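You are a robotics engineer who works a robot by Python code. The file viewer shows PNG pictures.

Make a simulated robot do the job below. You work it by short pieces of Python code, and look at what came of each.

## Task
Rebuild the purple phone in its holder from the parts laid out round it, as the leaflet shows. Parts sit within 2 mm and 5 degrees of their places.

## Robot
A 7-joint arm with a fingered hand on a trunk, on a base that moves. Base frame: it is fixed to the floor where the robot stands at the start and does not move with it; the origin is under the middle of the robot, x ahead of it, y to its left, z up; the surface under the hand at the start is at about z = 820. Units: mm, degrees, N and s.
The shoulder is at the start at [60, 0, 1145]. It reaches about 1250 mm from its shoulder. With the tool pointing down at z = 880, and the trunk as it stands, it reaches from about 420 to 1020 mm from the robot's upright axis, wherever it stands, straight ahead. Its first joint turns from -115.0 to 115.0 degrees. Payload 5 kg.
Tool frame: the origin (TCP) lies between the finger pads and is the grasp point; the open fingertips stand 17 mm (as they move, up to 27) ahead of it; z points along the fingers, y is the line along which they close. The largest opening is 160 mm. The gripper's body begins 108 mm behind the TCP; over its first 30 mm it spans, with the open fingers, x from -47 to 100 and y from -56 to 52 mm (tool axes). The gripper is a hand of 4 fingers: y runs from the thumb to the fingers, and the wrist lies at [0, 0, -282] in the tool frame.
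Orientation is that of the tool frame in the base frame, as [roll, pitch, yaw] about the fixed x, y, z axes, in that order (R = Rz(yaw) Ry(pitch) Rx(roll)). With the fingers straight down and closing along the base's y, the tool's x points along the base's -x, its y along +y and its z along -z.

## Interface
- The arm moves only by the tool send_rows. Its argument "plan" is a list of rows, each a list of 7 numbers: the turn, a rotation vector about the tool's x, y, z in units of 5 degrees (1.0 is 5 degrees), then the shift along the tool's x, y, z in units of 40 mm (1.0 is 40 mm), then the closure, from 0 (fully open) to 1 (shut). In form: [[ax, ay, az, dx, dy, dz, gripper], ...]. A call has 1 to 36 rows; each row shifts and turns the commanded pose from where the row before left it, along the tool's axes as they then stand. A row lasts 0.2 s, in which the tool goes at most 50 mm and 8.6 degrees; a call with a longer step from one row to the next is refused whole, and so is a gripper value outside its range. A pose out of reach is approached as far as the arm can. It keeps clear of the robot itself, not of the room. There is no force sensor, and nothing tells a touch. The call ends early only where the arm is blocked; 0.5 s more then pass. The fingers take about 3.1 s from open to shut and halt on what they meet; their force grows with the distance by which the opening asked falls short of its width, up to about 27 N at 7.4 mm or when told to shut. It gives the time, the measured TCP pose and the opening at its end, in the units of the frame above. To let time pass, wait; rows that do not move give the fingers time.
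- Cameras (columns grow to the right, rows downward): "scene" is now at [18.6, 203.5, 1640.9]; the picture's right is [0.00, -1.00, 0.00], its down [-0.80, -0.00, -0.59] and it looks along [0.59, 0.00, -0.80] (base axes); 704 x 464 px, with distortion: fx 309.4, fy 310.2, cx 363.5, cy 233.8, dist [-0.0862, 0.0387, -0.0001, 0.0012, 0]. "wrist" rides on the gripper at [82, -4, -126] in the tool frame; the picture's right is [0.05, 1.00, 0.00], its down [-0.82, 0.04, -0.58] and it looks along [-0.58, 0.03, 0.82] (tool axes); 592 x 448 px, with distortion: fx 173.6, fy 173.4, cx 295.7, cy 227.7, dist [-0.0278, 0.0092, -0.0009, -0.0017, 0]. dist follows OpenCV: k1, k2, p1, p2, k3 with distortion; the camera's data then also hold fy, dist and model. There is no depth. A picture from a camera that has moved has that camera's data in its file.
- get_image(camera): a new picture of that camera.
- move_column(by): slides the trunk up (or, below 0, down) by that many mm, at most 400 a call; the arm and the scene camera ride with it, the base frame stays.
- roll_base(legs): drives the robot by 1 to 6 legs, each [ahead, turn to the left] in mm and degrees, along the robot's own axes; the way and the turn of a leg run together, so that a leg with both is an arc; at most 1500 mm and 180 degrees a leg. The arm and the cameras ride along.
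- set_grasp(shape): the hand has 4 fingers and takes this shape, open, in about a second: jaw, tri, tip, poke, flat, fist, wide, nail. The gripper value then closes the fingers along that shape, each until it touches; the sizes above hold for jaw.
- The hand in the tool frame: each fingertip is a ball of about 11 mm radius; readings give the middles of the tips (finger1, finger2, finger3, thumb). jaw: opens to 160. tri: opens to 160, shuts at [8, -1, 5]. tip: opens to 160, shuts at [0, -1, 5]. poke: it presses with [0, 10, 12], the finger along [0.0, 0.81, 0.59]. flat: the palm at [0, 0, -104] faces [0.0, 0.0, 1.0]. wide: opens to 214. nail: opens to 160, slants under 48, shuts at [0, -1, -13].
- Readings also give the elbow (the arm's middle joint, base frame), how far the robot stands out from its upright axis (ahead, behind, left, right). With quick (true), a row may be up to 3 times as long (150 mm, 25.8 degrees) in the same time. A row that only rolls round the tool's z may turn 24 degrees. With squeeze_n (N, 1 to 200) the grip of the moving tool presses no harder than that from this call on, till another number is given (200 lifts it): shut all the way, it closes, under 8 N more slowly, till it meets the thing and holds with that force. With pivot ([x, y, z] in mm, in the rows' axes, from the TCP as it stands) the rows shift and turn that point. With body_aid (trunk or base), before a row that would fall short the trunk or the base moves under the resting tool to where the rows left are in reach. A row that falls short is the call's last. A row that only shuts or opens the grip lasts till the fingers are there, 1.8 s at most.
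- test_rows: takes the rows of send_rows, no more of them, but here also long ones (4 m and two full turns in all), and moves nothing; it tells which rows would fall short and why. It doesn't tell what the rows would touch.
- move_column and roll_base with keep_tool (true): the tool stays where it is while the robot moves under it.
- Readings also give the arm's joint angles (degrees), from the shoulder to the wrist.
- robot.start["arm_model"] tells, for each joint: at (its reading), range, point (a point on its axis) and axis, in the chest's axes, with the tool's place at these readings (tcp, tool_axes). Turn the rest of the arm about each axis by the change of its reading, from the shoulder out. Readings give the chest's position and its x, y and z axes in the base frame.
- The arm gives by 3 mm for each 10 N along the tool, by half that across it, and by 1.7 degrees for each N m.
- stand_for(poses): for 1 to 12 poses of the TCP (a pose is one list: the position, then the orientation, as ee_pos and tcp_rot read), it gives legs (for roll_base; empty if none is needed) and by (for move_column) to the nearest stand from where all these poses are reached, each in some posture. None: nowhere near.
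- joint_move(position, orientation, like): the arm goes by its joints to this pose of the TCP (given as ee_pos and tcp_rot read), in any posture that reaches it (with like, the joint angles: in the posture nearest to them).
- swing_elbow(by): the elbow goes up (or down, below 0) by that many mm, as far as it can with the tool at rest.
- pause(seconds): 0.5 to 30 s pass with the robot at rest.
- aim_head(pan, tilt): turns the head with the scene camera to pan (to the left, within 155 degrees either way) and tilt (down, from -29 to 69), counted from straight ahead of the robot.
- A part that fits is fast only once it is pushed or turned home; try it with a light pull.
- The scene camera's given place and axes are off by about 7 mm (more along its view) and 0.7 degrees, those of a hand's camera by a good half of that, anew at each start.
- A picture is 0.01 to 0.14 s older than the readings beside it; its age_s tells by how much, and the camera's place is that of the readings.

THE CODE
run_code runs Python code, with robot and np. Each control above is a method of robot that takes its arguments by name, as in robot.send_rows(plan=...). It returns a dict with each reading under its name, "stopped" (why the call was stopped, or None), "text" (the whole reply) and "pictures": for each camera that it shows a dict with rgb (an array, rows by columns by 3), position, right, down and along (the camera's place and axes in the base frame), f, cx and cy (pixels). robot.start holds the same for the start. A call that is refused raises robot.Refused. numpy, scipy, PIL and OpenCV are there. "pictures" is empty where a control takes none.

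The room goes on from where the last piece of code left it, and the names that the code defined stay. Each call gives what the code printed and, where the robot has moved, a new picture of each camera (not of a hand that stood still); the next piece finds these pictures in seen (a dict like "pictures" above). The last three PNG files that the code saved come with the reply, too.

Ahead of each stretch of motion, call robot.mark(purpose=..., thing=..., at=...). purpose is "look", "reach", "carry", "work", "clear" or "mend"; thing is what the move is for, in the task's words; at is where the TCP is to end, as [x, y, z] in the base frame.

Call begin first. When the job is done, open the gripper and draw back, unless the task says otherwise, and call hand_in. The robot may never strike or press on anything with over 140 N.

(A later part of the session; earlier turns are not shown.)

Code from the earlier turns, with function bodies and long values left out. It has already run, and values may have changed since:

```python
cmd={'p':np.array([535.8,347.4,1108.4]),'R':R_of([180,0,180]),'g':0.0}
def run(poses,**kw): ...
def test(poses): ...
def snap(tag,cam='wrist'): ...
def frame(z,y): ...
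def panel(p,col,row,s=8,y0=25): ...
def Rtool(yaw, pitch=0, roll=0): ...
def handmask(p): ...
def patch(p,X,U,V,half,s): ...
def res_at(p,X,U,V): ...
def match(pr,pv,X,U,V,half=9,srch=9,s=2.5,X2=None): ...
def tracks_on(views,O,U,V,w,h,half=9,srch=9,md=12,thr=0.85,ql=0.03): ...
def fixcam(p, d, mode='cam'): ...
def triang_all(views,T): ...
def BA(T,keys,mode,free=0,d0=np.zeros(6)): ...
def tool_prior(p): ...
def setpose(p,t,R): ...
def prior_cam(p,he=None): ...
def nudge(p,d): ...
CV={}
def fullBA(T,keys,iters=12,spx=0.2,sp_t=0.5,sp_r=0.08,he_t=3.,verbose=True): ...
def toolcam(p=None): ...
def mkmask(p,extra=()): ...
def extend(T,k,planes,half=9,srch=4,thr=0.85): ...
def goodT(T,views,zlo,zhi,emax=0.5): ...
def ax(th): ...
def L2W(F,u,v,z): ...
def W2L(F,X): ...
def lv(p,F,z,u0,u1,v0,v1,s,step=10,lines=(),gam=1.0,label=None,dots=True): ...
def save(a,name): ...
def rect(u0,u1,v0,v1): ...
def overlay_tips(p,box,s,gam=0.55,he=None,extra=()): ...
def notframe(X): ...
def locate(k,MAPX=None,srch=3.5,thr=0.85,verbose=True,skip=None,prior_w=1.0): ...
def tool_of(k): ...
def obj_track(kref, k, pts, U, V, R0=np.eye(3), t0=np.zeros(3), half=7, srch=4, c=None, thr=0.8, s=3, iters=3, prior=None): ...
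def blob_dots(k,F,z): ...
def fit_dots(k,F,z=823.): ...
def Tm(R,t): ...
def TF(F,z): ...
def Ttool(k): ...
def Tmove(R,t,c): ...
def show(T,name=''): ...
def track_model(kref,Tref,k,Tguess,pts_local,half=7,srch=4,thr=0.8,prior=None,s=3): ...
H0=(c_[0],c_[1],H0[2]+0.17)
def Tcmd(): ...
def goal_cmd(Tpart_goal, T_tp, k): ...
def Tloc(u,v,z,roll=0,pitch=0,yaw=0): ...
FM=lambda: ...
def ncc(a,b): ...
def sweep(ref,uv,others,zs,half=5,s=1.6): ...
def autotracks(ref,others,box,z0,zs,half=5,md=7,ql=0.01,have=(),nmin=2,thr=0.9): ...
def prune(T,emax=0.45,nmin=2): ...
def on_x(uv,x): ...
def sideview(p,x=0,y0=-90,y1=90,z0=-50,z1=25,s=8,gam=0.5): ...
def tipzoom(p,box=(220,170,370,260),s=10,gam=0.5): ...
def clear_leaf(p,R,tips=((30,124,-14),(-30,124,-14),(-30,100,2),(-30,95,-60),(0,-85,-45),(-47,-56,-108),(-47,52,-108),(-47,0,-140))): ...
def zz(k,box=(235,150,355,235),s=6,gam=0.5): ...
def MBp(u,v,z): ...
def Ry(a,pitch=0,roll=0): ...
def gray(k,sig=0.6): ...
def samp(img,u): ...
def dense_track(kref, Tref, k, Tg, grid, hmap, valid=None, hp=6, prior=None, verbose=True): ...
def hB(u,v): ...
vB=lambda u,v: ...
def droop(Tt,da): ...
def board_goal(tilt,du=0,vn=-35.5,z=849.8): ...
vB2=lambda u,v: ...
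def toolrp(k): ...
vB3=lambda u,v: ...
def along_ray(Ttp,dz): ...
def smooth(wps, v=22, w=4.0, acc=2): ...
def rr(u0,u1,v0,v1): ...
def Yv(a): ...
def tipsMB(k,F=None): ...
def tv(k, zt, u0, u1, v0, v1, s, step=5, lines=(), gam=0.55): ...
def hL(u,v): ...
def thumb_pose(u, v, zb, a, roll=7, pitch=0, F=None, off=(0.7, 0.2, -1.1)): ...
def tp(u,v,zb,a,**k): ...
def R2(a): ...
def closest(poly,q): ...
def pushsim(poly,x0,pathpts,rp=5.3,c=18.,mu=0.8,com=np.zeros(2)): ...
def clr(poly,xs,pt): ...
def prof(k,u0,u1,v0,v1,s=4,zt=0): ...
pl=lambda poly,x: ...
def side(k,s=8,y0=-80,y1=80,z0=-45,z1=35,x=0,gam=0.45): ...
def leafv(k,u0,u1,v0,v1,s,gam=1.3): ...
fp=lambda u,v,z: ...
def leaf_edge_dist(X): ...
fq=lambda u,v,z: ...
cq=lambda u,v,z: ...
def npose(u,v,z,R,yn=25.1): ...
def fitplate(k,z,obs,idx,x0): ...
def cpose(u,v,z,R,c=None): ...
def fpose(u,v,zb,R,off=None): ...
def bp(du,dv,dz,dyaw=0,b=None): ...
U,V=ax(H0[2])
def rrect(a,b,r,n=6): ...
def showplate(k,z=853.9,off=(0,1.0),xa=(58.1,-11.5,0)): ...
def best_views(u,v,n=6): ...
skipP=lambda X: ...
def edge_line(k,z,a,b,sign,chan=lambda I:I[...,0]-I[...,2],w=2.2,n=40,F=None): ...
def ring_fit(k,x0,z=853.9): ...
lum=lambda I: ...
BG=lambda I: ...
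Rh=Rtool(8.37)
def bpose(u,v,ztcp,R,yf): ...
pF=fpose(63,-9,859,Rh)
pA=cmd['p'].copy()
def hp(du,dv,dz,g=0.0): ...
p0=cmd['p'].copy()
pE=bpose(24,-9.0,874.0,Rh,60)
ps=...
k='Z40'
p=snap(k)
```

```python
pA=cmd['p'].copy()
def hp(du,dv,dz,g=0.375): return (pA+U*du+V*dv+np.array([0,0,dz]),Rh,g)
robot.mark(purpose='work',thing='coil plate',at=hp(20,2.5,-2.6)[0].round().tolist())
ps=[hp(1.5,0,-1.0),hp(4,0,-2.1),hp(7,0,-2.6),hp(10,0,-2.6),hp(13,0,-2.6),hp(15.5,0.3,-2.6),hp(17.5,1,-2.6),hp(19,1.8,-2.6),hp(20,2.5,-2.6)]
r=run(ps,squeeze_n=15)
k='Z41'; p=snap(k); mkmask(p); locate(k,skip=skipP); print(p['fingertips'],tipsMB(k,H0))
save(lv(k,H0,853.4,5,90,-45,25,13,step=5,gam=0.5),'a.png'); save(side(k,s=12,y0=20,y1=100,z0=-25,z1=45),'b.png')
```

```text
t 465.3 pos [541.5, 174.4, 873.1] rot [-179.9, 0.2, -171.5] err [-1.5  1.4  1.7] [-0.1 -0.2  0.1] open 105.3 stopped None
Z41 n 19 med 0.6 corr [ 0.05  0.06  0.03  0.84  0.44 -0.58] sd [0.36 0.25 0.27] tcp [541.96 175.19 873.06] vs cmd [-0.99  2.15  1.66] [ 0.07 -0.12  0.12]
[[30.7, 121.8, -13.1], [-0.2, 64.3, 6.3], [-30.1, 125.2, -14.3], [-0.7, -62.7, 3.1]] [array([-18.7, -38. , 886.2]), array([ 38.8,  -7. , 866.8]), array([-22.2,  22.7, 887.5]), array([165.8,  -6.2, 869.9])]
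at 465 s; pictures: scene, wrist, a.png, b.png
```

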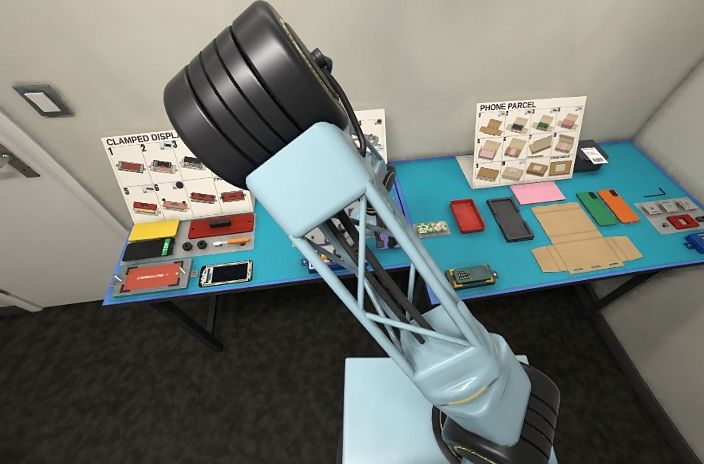

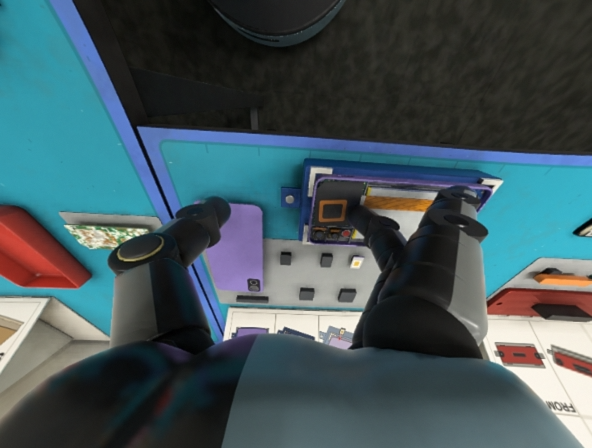

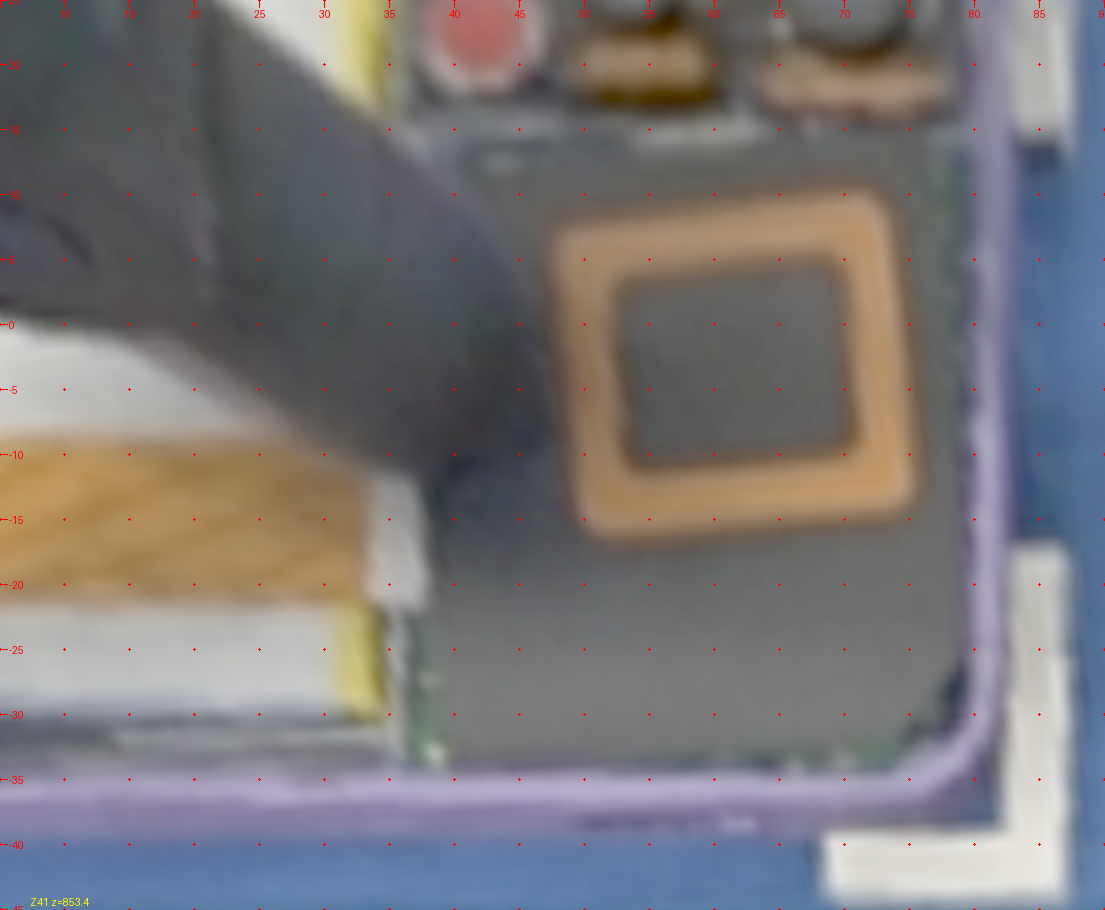

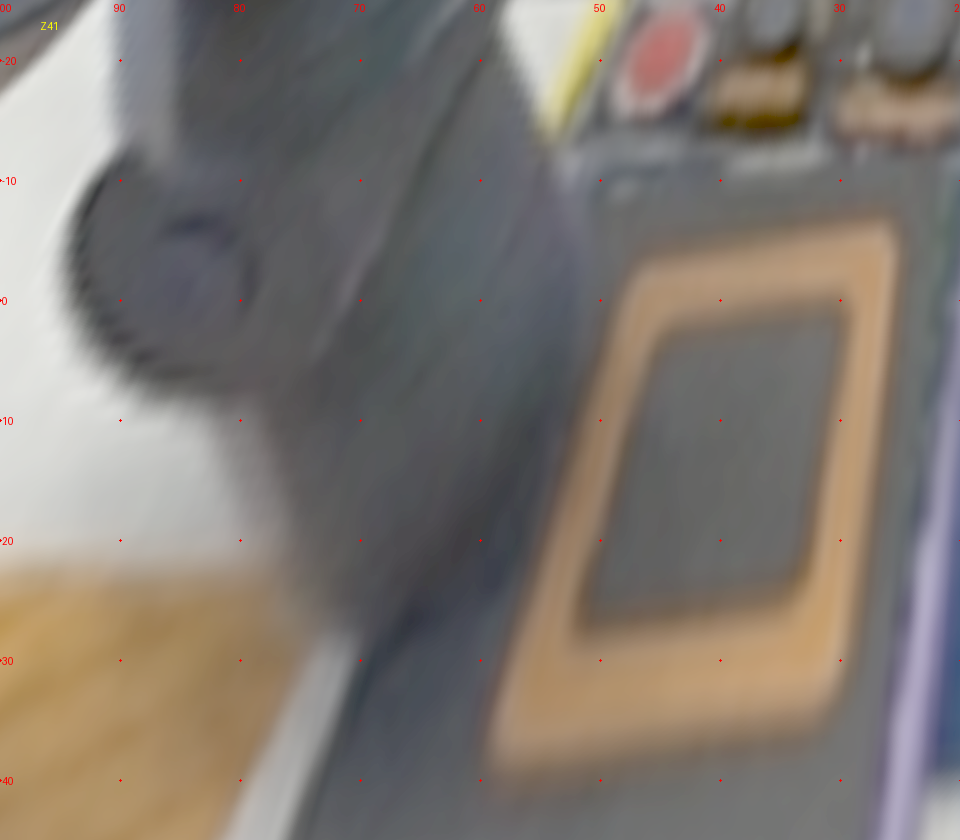

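```python
robot.mark(purpose='work',thing='coil plate',at=hp(23.5,14,-2.5)[0].round().tolist())
ps=[hp(20.4,3.8,-2.5),hp(21,5.8,-2.4),hp(21.6,8,-2.4),hp(22.2,10.2,-2.4),hp(22.8,12.2,-2.4),hp(23.3,13.5,-2.4),hp(23.5,14,-2.4)]
r=run(ps,squeeze_n=15)
k='Z42'; p=snap(k); mkmask(p); locate(k,skip=skipP); print(p['fingertips'],tipsMB(k,H0))
save(lv(k,H0,853.4,5,90,-45,25,13,step=5,gam=0.5),'a.png'); save(side(k,s=12,y0=20,y1=100,z0=-25,z1=45),'b.png')
```

```text
t 467.2 pos [554.0, 171.9, 875.0] rot [-179.9, 0.2, -171.6] err [-0.8  0.6  3.4] [-0.1 -0.2  0. ] open 100.9 stopped None
Z42 n 19 med 0.36 corr [-0.05  0.12 -0.13  0.64  0.06 -0.47] sd [0.36 0.23 0.25] tcp [554.66 172.45 874.38] vs cmd [-0.18  1.2   2.78] [-0.04 -0.06 -0.06]
[[30.7, 121.8, -13.1], [0.2, 62.3, 5.4], [-30.1, 125.2, -14.3], [-0.7, -62.7, 3.1]] [array([-14.2, -25.5, 887.3]), array([ 45.3,   5. , 868.9]), array([-17.6,  35.3, 888.6]), array([170.3,   5.7, 871.3])]
at 467 s; pictures: scene, wrist, a.png, b.png
```

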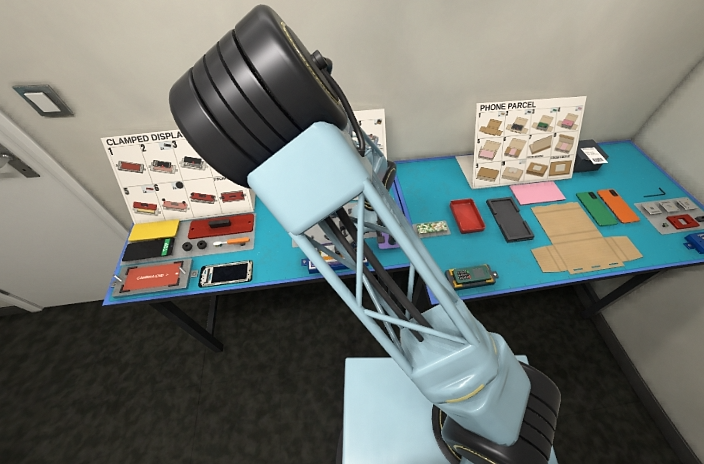

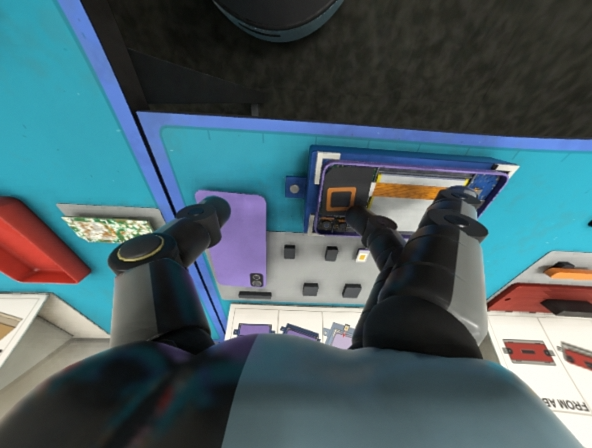

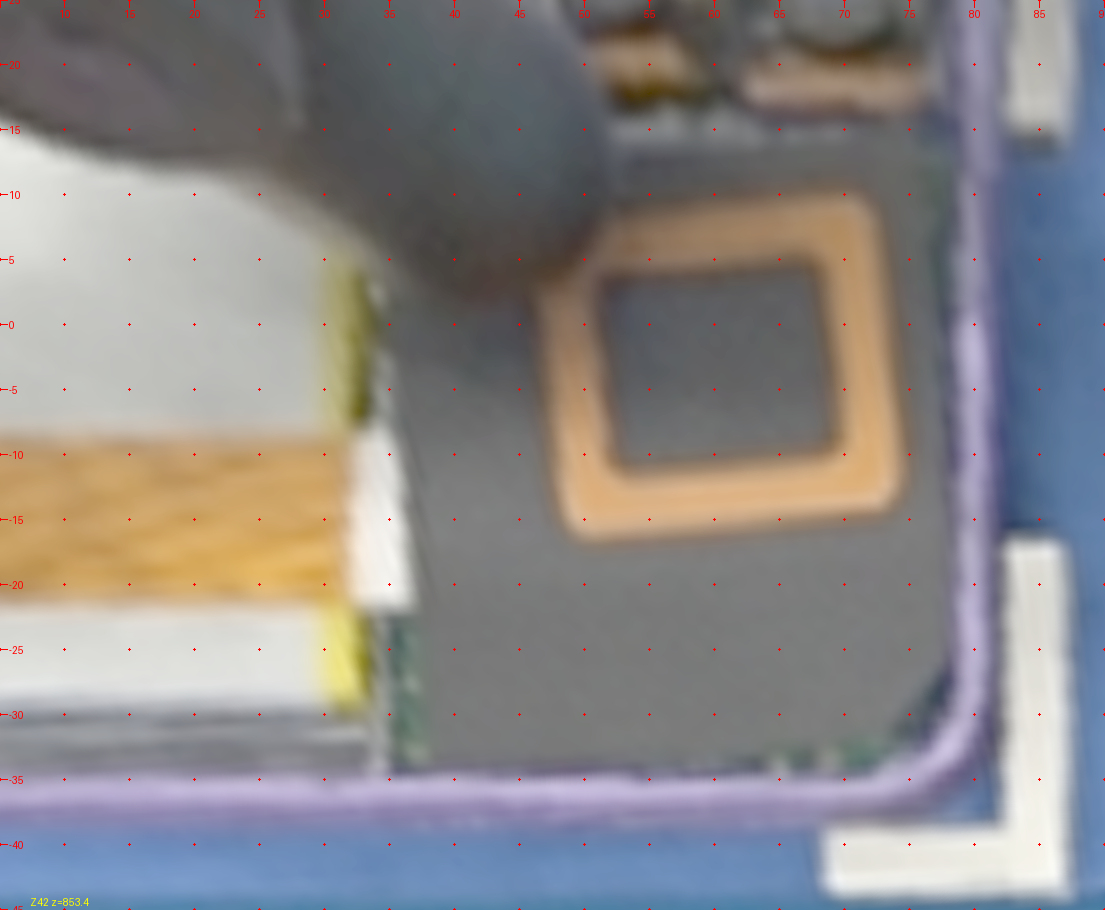

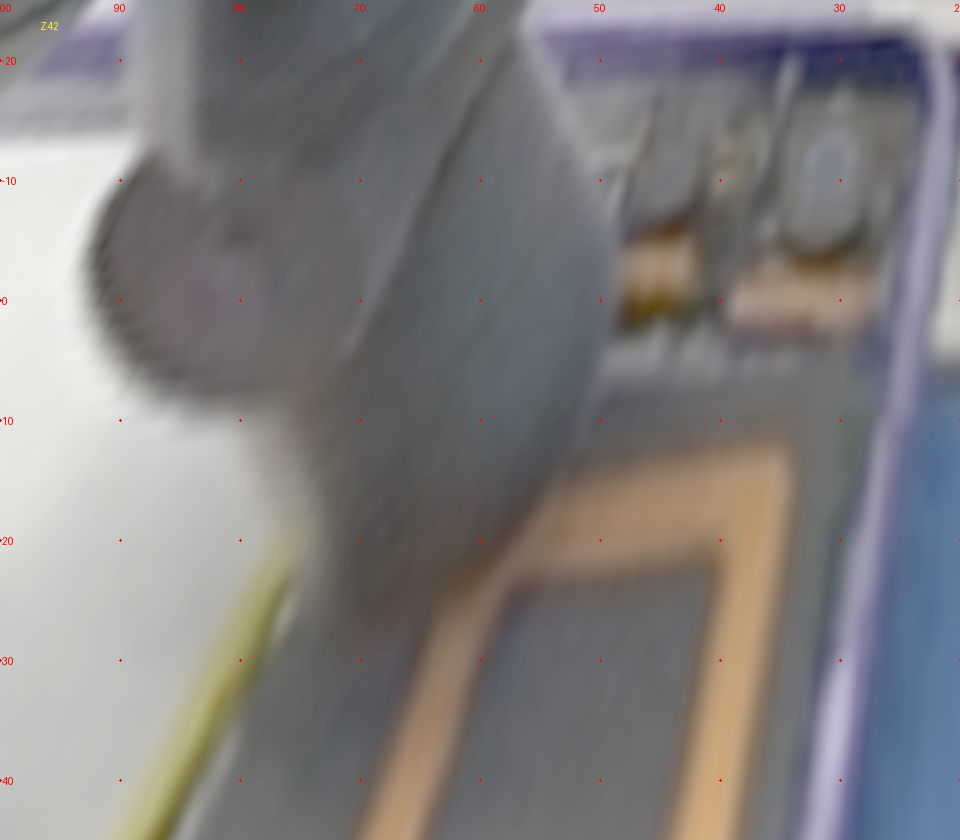

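```python
RB=lambda I:I[...,0]-I[...,2]
rows=[]
for k in ('Z22','Z25','Z26','Z28','Z29','Z30','Z31','Z33','Z34','Z35','Z37','Z38','Z39','Z40','Z41','Z42'):
    try:
        c=W2L(H0,CV[k]['position']); su=(c[0]-37)/(c[2]-854)
        ws=edge_line(k,853.4,(33.3,-19.5),(33.3,-13.5),1,RB,w=2.5,n=20)[0][0]      # orange -> white
        pe=edge_line(k,853.4,(ws+4.3,-19.5),(ws+3.7,-13.5),1,lum,w=2.2,n=20)[0][0]
        off=ws-33.5
        rl=edge_line(k,853.4,(off+49.9,-13),(off+49.1,-5),-1,RB,w=2.2,n=20)[0][0]
        rli=edge_line(k,853.4,(off+53.6,-9),(off+53.0,-3),1,RB,w=2.0,n=20)[0][0]
        rr1=edge_line(k,853.4,(off+75.4,-11),(off+74.6,-3),1,RB,w=2.2,n=20)[0][0]
        rr2=edge_line(k,853.4,(off+71.2,-8),(off+70.6,-2),-1,RB,w=2.0,n=20)[0][0]
        rows.append((su,pe-ws,(rl+rli)/2-ws,(rr1+rr2)/2-ws)); print(k,np.round(c,0),np.round(rows[-1],2))
    except Exception as e: print(k,e)
A=np.array(rows)
for j in (1,2,3): print(j,np.polyfit(A[:,0],A[:,j],1).round(2))
for k in ('Z30','Z31','Z32','Z33','Z34','Z35','Z37','Z40','Z41'):
    x=ring_fit(k,[58.2,-10.2,5.6]); print('   rim',round(edge_line(k,853.9,(-20,-34.8),(60,-34.8),-1,BG,w=2.5,n=100)[1],2))
```

```text
Z22 [ 120.  -99. 1001.] [ 0.57  3.96 17.27 39.51]
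Z25 [ 86. -98. 997.] [ 0.34  4.07 17.45 39.51]
Z26 [ 96. -98. 996.] [ 0.42  4.15 17.58 39.71]
Z28 [  85.  -77. 1004.] [ 0.32  4.18 17.61 39.58]
Z29 [  85.  -77. 1003.] [ 0.32  4.1  17.53 39.51]
Z30 [  83.  -78. 1000.] [ 0.31  4.1  17.6  39.69]
Z31 [101. -75. 997.] [ 0.45  4.06 17.4  39.4 ]
Z33 [ 89. -76. 998.] [ 0.36  4.15 17.61 39.74]
Z34 [ 91. -76. 998.] [ 0.37  4.07 17.57 39.63]
Z35 [101. -73. 998.] [ 0.44  4.11 17.46 39.5 ]
Z37 [ 91. -74. 997.] [ 0.37  4.01 17.42 39.52]
Z38 [ 151.  -88. 1002.] [ 0.77  3.87 17.64 39.24]
Z39 [146. -87. 995.] [ 0.77  3.93 17.62 39.29]
Z40 [  82.  -88. 1000.] [ 0.31  4.11 17.54 39.42]
Z41 [101. -86. 999.] [ 0.44  4.11 17.56 39.55]
Z42 [ 105.  -74. 1000.] [ 0.47  3.97 17.49 39.65]
1 [-0.51  4.28]
2 [ 0.04 17.5 ]
3 [-0.65 39.82]
Z30 [ 57.4  -10.46   5.39] [5.5 5.6 5.  5.6 5.7 5.1 4.6 6. ]
   rim 0.04
Z31 [ 58.38 -10.19   5.27] [5.3 5.3 5.  4.9 5.2 6.7 4.7 6.4]
   rim 0.19
Z32 [ 58.28 -10.34   5.2 ] [5.1 5.5 4.5 5.3 5.6 6.1 4.7 5.6]
   rim 0.16
Z33 [ 58.18 -10.41   5.6 ] [5.6 5.6 6.1 5.3 5.3 6.3 5.4 4.6]
   rim 0.13
Z34 [ 58.18 -10.42   5.47] [5.8 5.5 6.  5.  5.4 4.5 5.  5.4]
   rim 0.19
Z35 [ 58.52 -10.26   5.8 ] [5.8 5.5 5.6 5.7 5.7 6.5 7.2 5.9]
   rim 0.31
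Z37 [ 58.42 -10.47   5.28] [5.5 5.5 5.  4.9 5.7 6.6 5.  4.4]
   rim 0.19
Z40 [ 57.7  -10.26   5.67] [5.8 6.1 5.1 5.8 6.1 5.6 5.1 5.7]
   rim 0.27
Z41 [ 58.07 -10.35   5.62] [5.7 5.5 6.7 5.3 4.9 3.9 6.3 5.1]
   rim 0.34
at 467 s; pictures: none, as the robot has not moved
```

```python
robot.mark(purpose='work',thing='coil plate',at=hp(38,15.5,-1.6)[0].round().tolist())
ps=[hp(23.5+14.5*s,14+1.5*s,-2.4+0.8*min(1,3*s)) for s in (0.1,0.28,0.48,0.68,0.87,1)]
r=run(ps,squeeze_n=15)
k='Z43'; p=snap(k); mkmask(p); locate(k,skip=skipP); print(p['fingertips'],tipsMB(k,H0))
save(lv(k,H0,853.4,5,90,-45,25,13,step=5,gam=0.5),'a.png'); save(side(k,s=12,y0=20,y1=100,z0=-25,z1=45),'b.png')
```

```text
t 468.7 pos [558.1, 157.2, 873.7] rot [-179.8, 0.2, -171.6] err [-0.3  0.1  1.3] [-0.2 -0.2  0. ] open 99.9 stopped None
Z43 n 14 med 0.55 corr [ 0.   -0.03 -0.05  0.48  0.62  0.27] sd [0.3  0.25 0.25] tcp [558.4  158.19 873.79] vs cmd [-0.03  1.06  1.39] [-0.06 -0.23 -0.01]
[[30.7, 121.8, -13.1], [0.4, 59.7, 6.6], [-30.1, 125.2, -14.3], [-0.7, -62.7, 3.1]] [array([ 4.000e-01, -2.400e+01,  8.866e+02]), array([ 62.6,   6.4, 867.1]), array([ -2.9,  36.8, 888. ]), array([185. ,   7.4, 870.8])]
at 469 s; pictures: scene, wrist, a.png, b.png
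```

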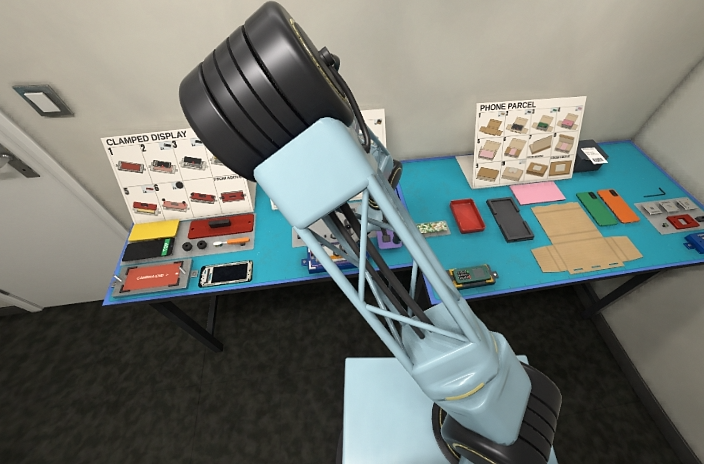

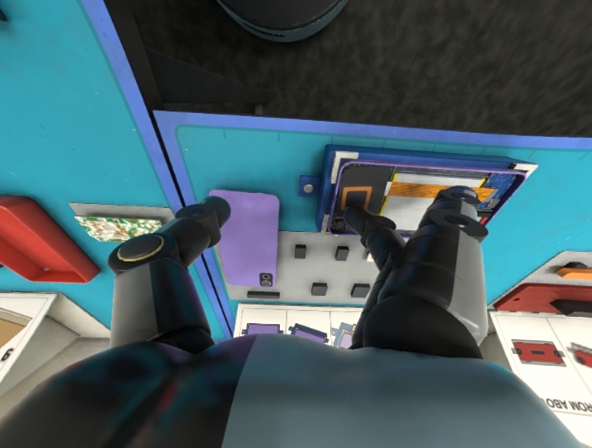

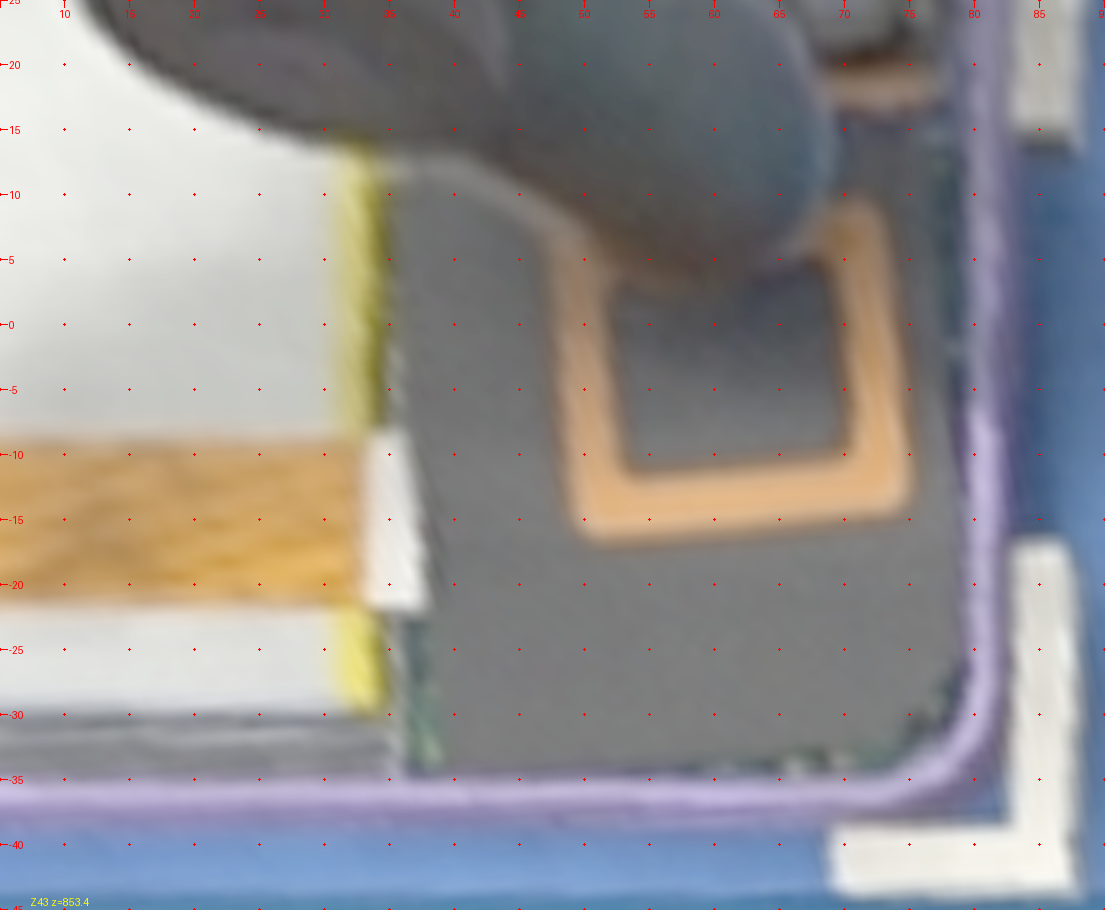

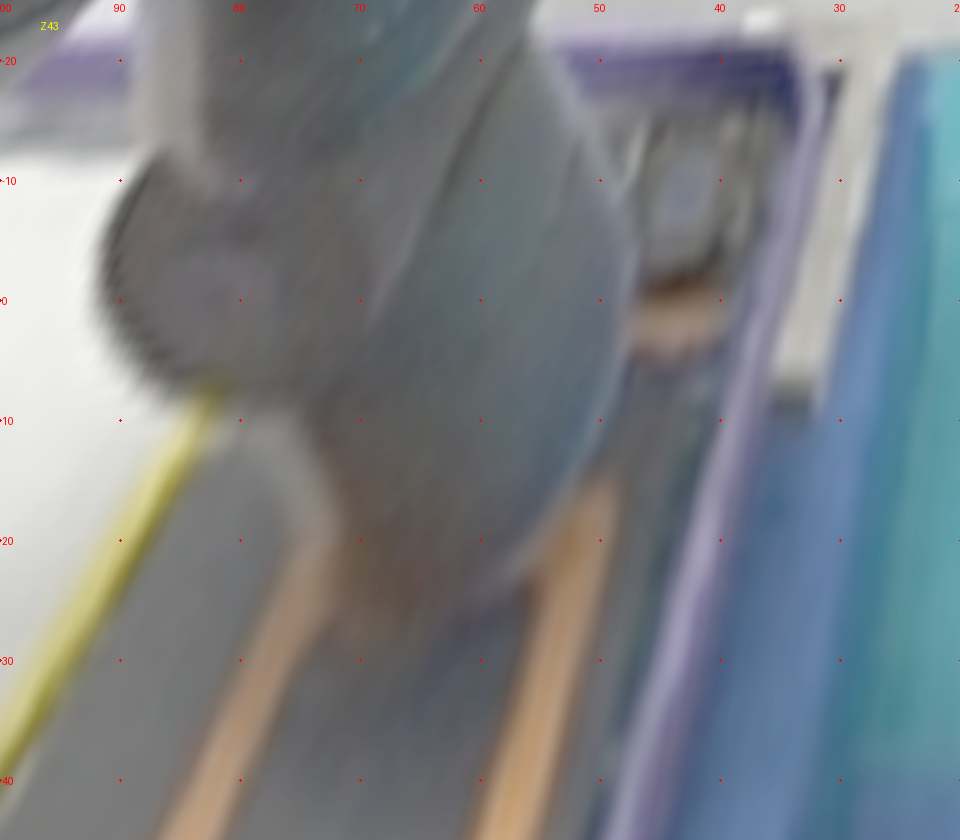

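```python
robot.mark(purpose='work',thing='coil plate',at=hp(59.5,15.5,-3.8)[0].round().tolist())
ps=[hp(41,15.5,-1.9),hp(45.5,15.5,-2.2),hp(50,15.5,-2.6),hp(53.5,15.5,-3.0),hp(56,15.5,-3.4),hp(58,15.5,-3.7),hp(59.2,15.5,-3.8),hp(59.5,15.5,-3.8)]
r=run(ps,squeeze_n=5)
k='Z44'; p=snap(k); mkmask(p); locate(k,skip=skipP); print(p['fingertips'],tipsMB(k,H0))
save(lv(k,H0,853.4,5,90,-45,25,13,step=5,gam=0.5),'a.png'); save(side(k,s=12,y0=20,y1=100,z0=-25,z1=45),'b.png')
```

```text
t 470.8 pos [560.7, 137.2, 872.9] rot [179.8, 0.3, -171.8] err [-0.9  1.3  2.7] [ 0.2 -0.3 -0.2] open 101.5 stopped None
Z44 n 13 med 0.37 corr [ 0.03 -0.    0.07  0.79  0.46 -0.16] sd [0.33 0.26 0.24] tcp [560.68 138.14 872.28] vs cmd [-0.89  2.28  2.08] [ 0.28 -0.17 -0.07]
[[30.7, 121.8, -13.1], [-0.2, 60.2, 7.1], [-30.1, 125.2, -14.3], [-0.7, -62.7, 3.1]] [array([ 20.7, -24.5, 885.8]), array([ 82.2,   6.4, 865.4]), array([ 17.3,  36.3, 887.2]), array([205.1,   6.7, 868.9])]
at 471 s; pictures: scene, wrist, a.png, b.png
```

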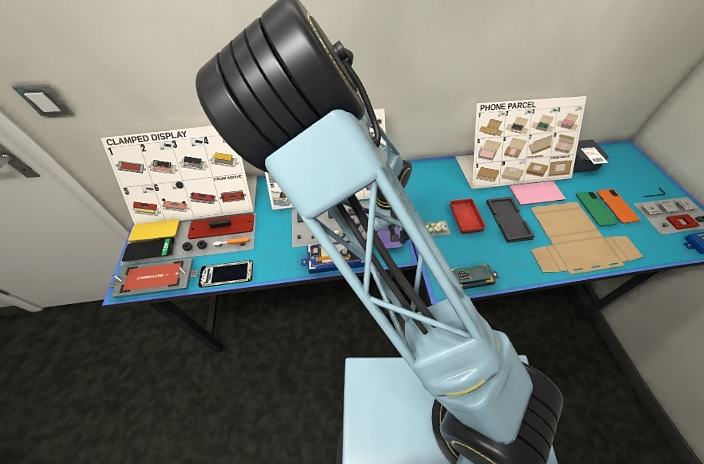

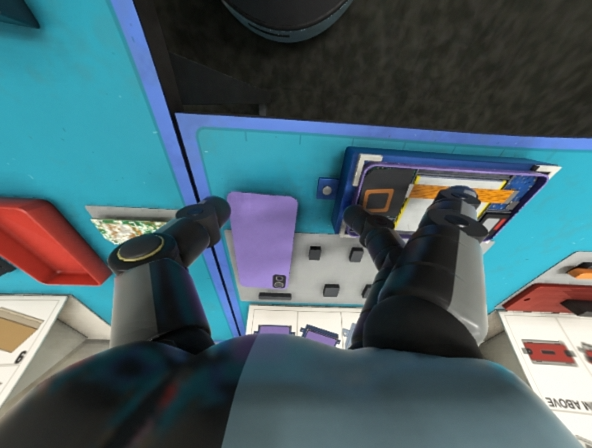

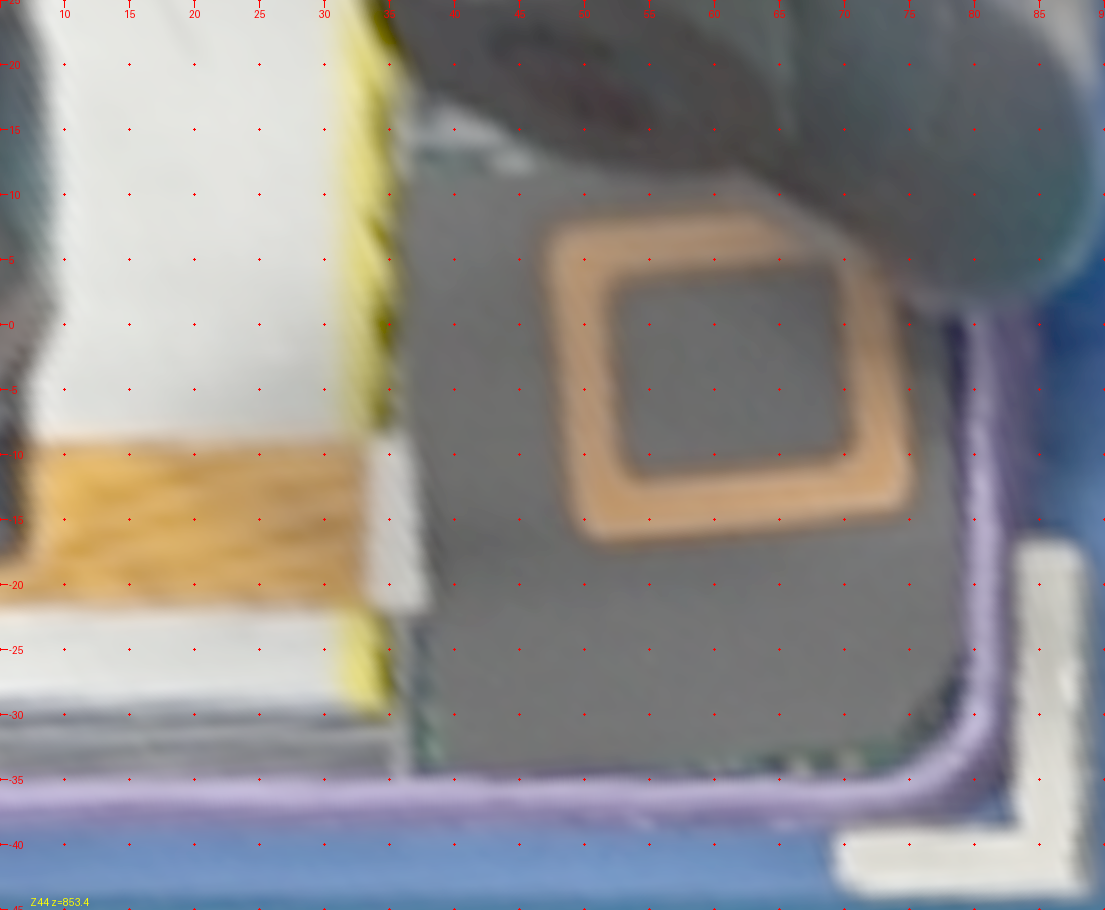

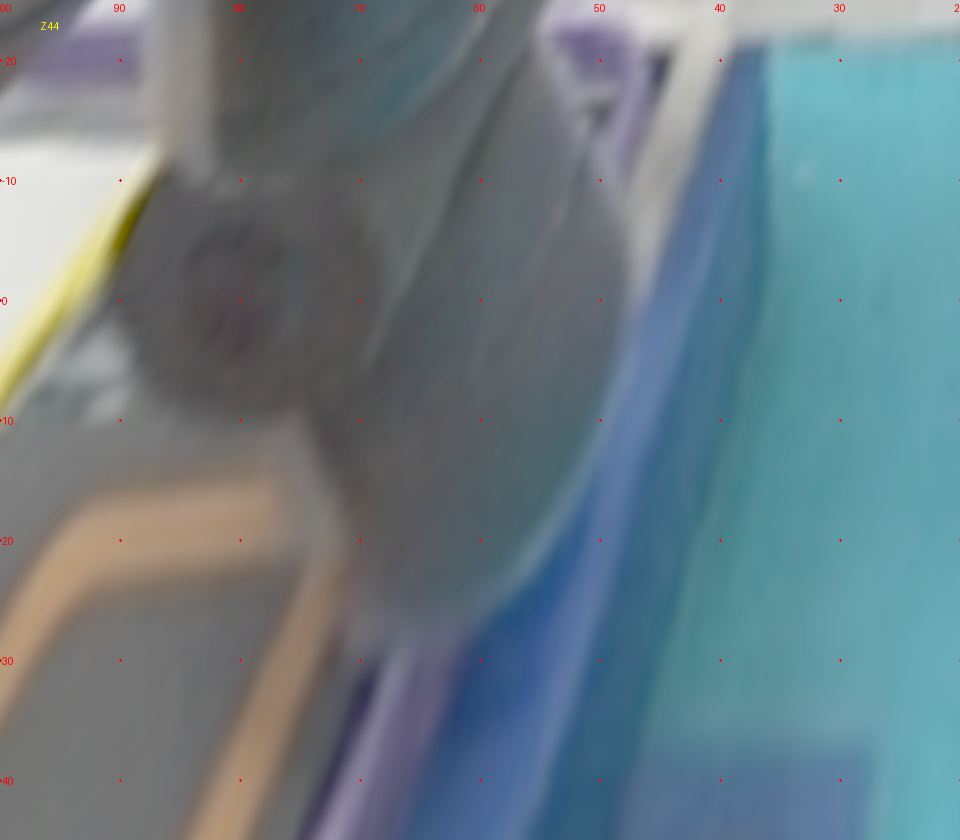

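```python
robot.mark(purpose='work',thing='coil plate',at=hp(57,-6,-3.9)[0].round().tolist())
ps=[hp(59.5-2.5*s,15.5-21.5*s,-3.9) for s in (0.05,0.16,0.3,0.45,0.6,0.74,0.86,0.95,1)]
r=run(ps,squeeze_n=5)
k='Z45'; p=snap(k); mkmask(p); locate(k,skip=skipP); print(p['fingertips'],tipsMB(k,H0))
save(lv(k,H0,853.4,5,90,-45,25,13,step=5,gam=0.5),'a.png'); save(side(k,s=12,y0=20,y1=100,z0=-25,z1=45),'b.png')
```

```text
t 473.1 pos [541.8, 136.9, 872.5] rot [179.7, 0.4, -172.1] err [1.9 1.7 2.4] [ 0.4 -0.4 -0.5] open 98.2 stopped None
Z45 n 15 med 0.43 corr [-0.02 -0.06 -0.03  0.32  0.21 -0.24] sd [0.33 0.21 0.24] tcp [541.73 136.52 872.77] vs cmd [1.8  1.32 2.67] [ 0.36 -0.4  -0.49]
[[30.7, 121.8, -13.1], [0.4, 58.7, 6.1], [-30.1, 125.2, -14.3], [-0.7, -62.7, 3.1]] [array([ 19.3, -42.7, 886.3]), array([ 82.6, -12.8, 867. ]), array([ 16.4,  18.1, 888. ]), array([204. , -12.7, 869.3])]
at 473 s; pictures: scene, wrist, a.png, b.png
```

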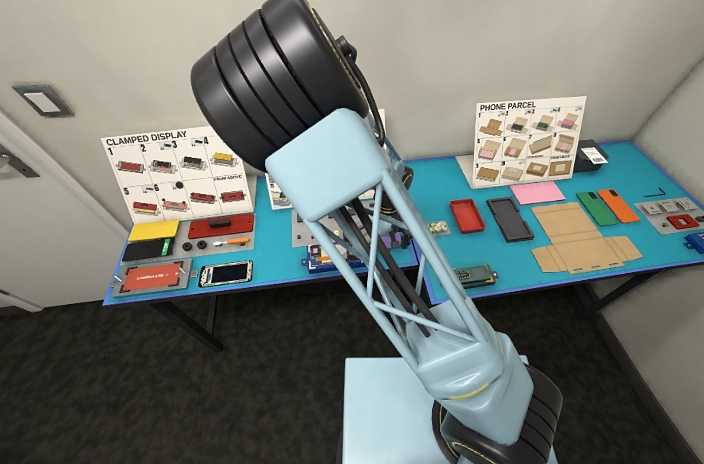

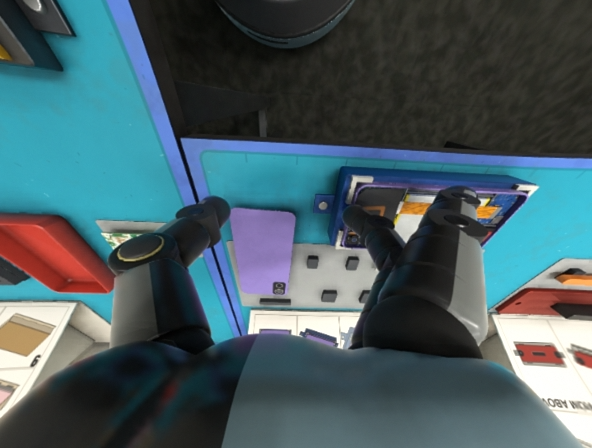

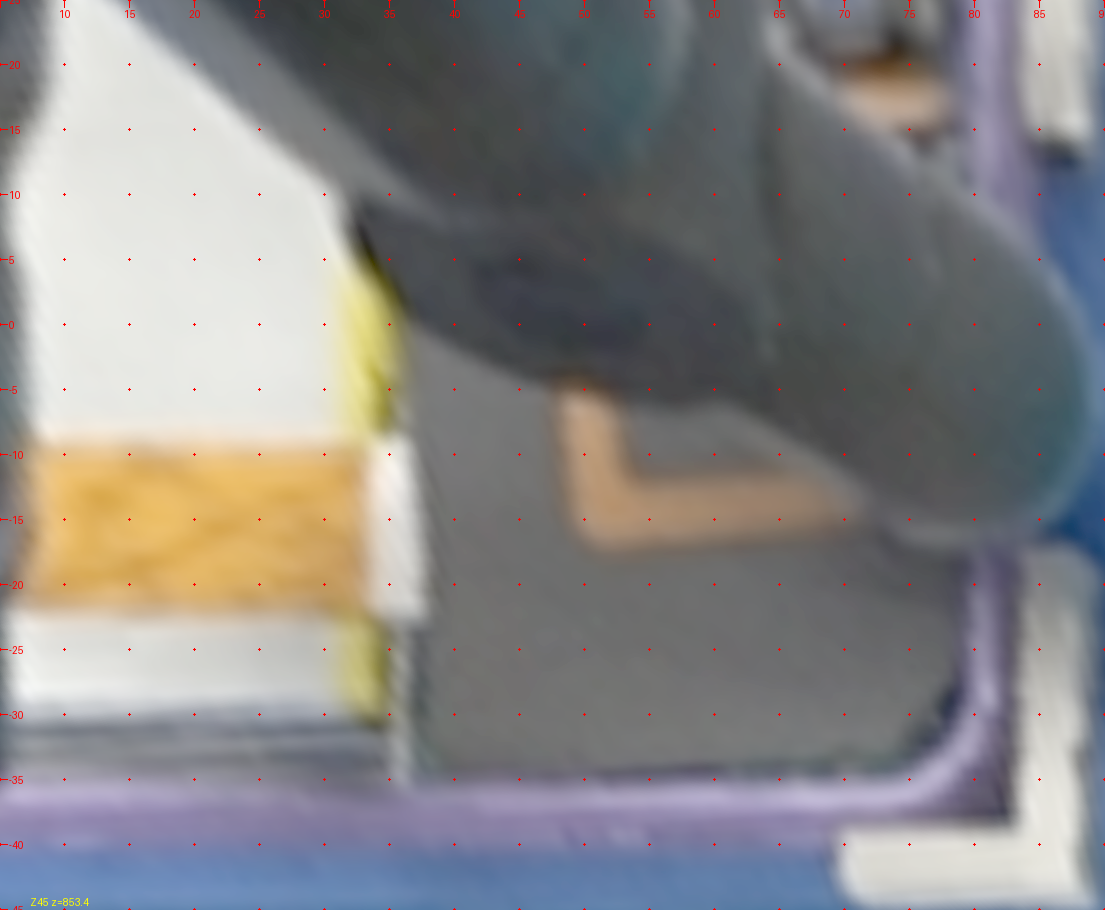

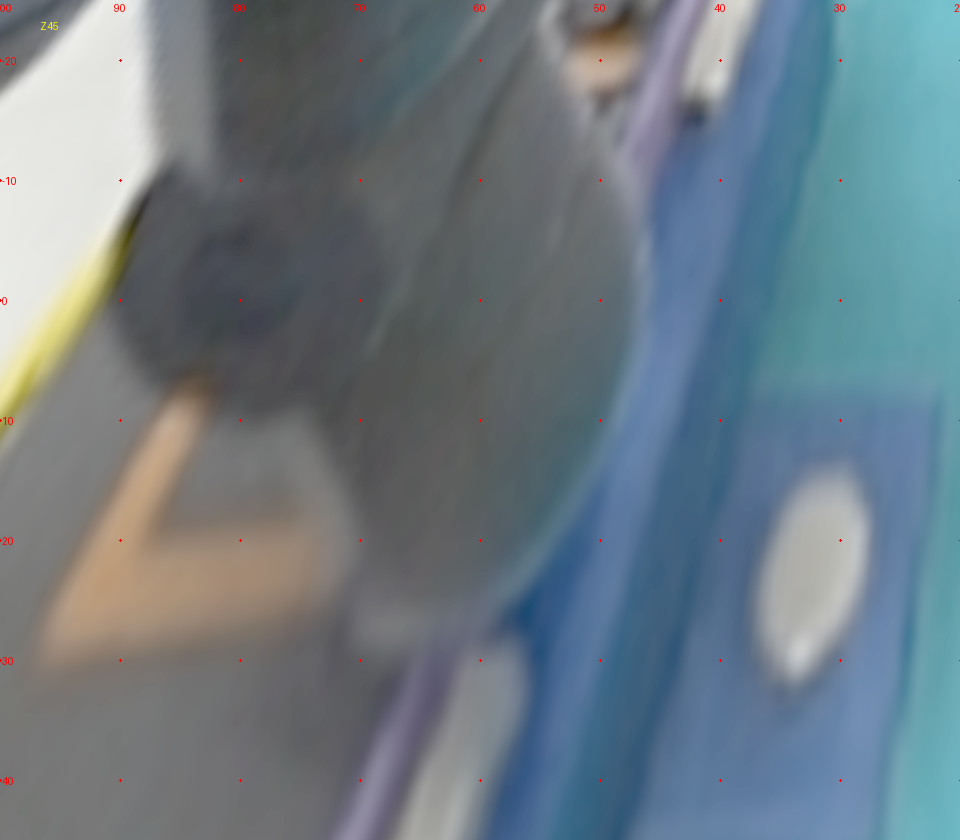

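```python
e=hp(62,14,16)
robot.mark(purpose='clear',thing='coil plate',at=e[0].round().tolist())
ps=[hp(57.5,-4.5,-2.5),hp(58,-3,1.5),hp(59,2,7),hp(60.5,8,12),hp(61.6,12.5,15),e]
r=run(ps,squeeze_n=15)
k='Z46'; p=snap(k); mkmask(p); locate(k,skip=skipP); print(p['fingertips'],tipsMB(k,H0))
save(lv(k,H0,853.4,5,90,-45,25,13,step=5,gam=0.5),'a.png')
for j in range(4):
    kk='Z46%d'%j; p=snap(kk); CV[kk]=dict(CV[k]); CV[kk]['rgb']=p['rgb']
    x=np.array([57.7,-10.5,5.]); R=R2(x[2]); c=np.array([4.35,6.6]); P=lambda a,b:x[:2]+R@(c+np.array([a,b]))
    print('bottom',edge_line(kk,853.9,P(-10,-12.6),P(10,-12.6),1)[:2],'inner',edge_line(kk,853.9,P(-6,-8.3),P(6,-8.3),-1)[1],'left',edge_line(kk,853.9,P(-12.9,5),P(-12.9,-10),1)[1]+90,'rim',edge_line(kk,853.9,(0,-34.8),(68,-34.8),-1,BG,w=2.5,n=100)[1])
```

```text
t 474.8 pos [560.3, 134.1, 891.1] rot [-179.9, 0.2, -171.7] err [-0.1  0.9  1.1] [-0.1 -0.2 -0.1] open 101.6 stopped None
Z46 n 21 med 0.47 corr [-0.05  0.05  0.04  0.29  0.47 -0.19] sd [0.32 0.26 0.27] tcp [560.09 134.56 891.45] vs cmd [-0.35  1.4   1.45] [-0.09 -0.1  -0.03]
[[30.7, 121.8, -13.1], [-0.4, 60.8, 5.6], [-30.1, 125.2, -14.3], [-0.7, -62.7, 3.1]] [array([ 24.1, -25.7, 904.3]), array([ 85.1,   5.4, 885.7]), array([ 20.7,  35.1, 905.6]), array([208.6,   5.6, 888.5])]
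bottom (array([ 62.56384105, -16.18330496]), np.float64(5.016596293387137)) inner 5.114130602833065 left 5.733909038300283 rim -0.17697906400289692
bottom (array([ 62.56427694, -16.18828724]), np.float64(4.921087717042104)) inner 5.2181382897051 left 5.492168331331797 rim -0.1763317762516568
bottom (array([ 62.56500127, -16.19656636]), np.float64(4.96285912082999)) inner 4.986600298047579 left 5.690912388324591 rim -0.16506322483584465
bottom (array([ 62.5648435 , -16.19476307]), np.float64(4.930645887538037)) inner 5.032730907656958 left 5.668797055769758 rim -0.18253353207957349
at 475 s; pictures: scene, wrist, a.png
```

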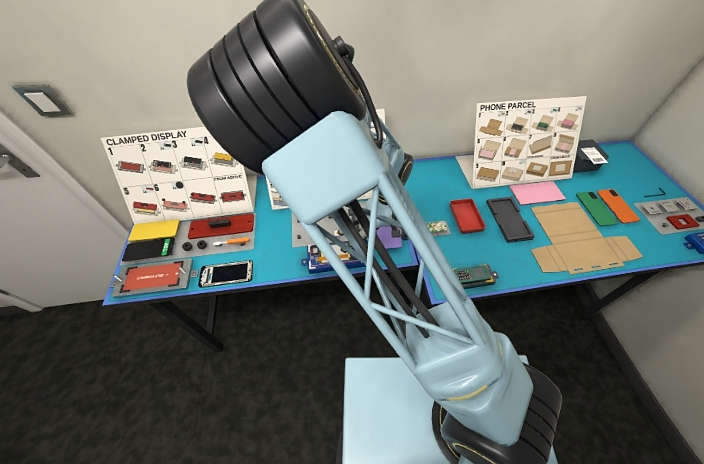

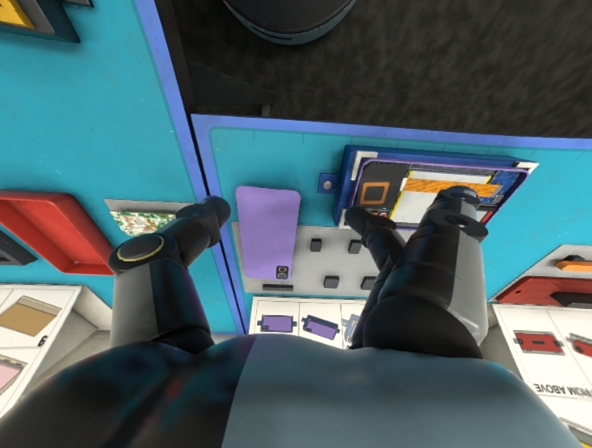

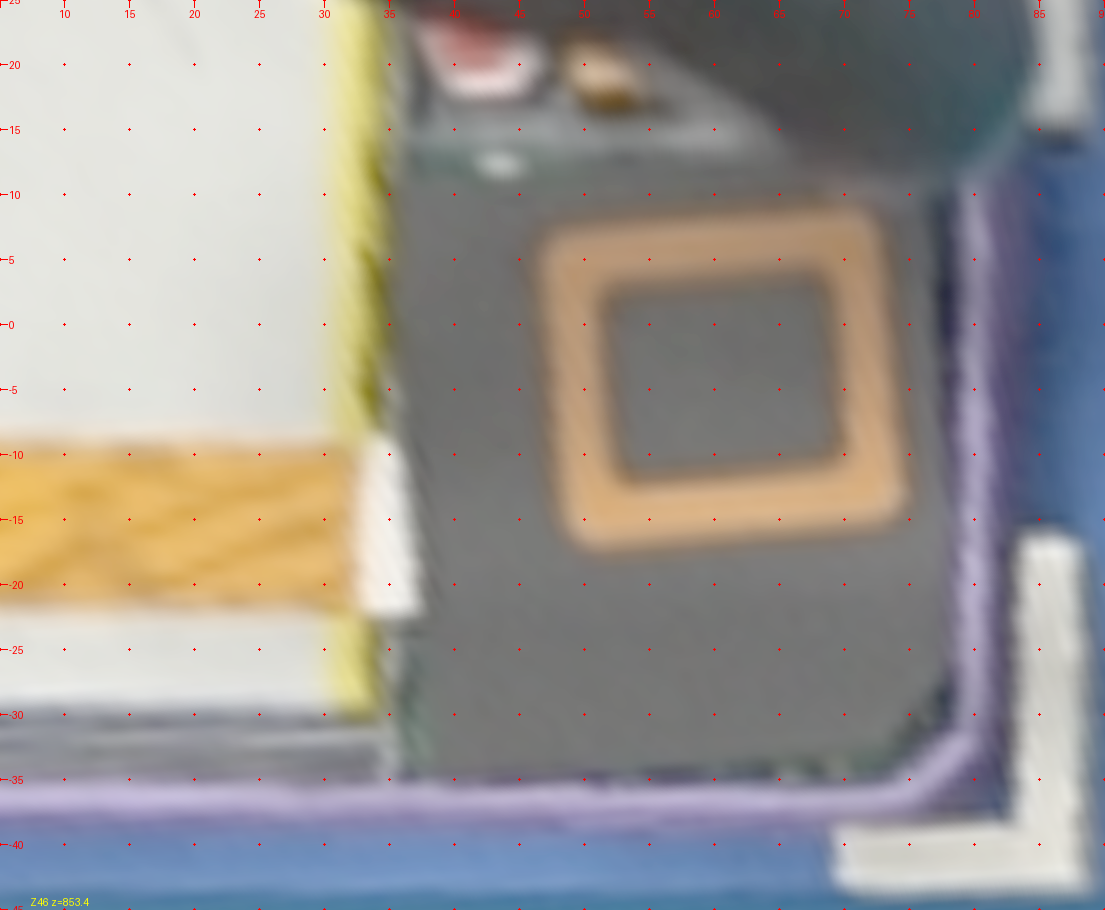

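```python
p0=cmd['p'].copy()
pF=fpose(52,-24.5,858,Rh)
robot.mark(purpose='work',thing='coil plate',at=(pF-[0,0,15]).round().tolist())
ps=smooth([(p0*0.75+pF*0.25+[0,0,2],Rh,0.2),(p0*0.3+pF*0.7+[0,0,3],Rh,0.03),(pF+[0,0,2],Rh,0.0),(pF,Rh,0.0)],v=5)
print(len(ps))
r=run(ps+[(pF,Rh,0.0)],squeeze_n=30)
k='Z47'; p=snap(k); mkmask(p); locate(k,skip=skipP); print(p['fingertips'],tipsMB(k,H0))
pA=cmd['p'].copy()
def hp(du,dv,dz,g=0.0): return (pA+U*du+V*dv+np.array([0,0,dz]),Rh,g)
if p['fingertips'][1][1]>87:
    r=run([hp(0,0,-2.5),hp(0,0,-5.5),hp(0,0,-8.5),hp(0,0,-11.5),hp(0,0,-14),hp(0,0,-15.5),hp(0,0,-15.5)])
    k='Z48'; p=snap(k); mkmask(p); locate(k,skip=skipP); print(p['fingertips'],tipsMB(k,H0))
save(lv(k,H0,853.4,5,90,-45,25,13,step=5,gam=0.5),'a.png')
```

```text
11
t 477.4 pos [529.6, 134.8, 875.9] rot [-179.9, 0.2, -171.7] err [-1.1  1.5  1.7] [-0.1 -0.2 -0.1] open 160.0 stopped None
Z47 n 15 med 0.47 corr [-0.   -0.    0.06  0.88  0.3  -0.08] sd [0.34 0.27 0.25] tcp [530.25 135.27 875.97] vs cmd [-0.45  1.94  1.77] [-0.01 -0.24 -0.03]
[[30.3, 123.3, -13.8], [-0.1, 89.4, 7.3], [-30.1, 125.2, -14.3], [0.4, -91.7, 4.9]] [array([ 17.5, -54.8, 889.5]), array([ 51.5, -24.3, 868.6]), array([ 15.7,   5.6, 890.3]), array([232.6, -24.9, 871.1])]
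t 479.3 pos [529.2, 134.6, 863.8] rot [178.2, 0.3, -171.7] err [-1.5  1.3  5.1] [ 1.8 -0.  -0.1] open 159.5 stopped None
Z48 n 11 med 0.86 corr [-0.04 -0.06 -0.04  0.69  0.23  0.16] sd [0.44 0.35 0.33] tcp [530.41 135.04 864.93] vs cmd [-0.29  1.71  6.23] [ 1.82 -0.14 -0.04]
[[30.3, 123.3, -13.8], [0.3, 93.1, 5.4], [-30.1, 125.2, -14.3], [0.4, -93.0, 3.8]] [array([ 18.3, -54.7, 882.3]), array([ 47.9, -24.5, 862.4]), array([ 16.4,   5.7, 883.3]), array([233.9, -24.8, 858.2])]
at 479 s; pictures: scene, wrist, a.png
```

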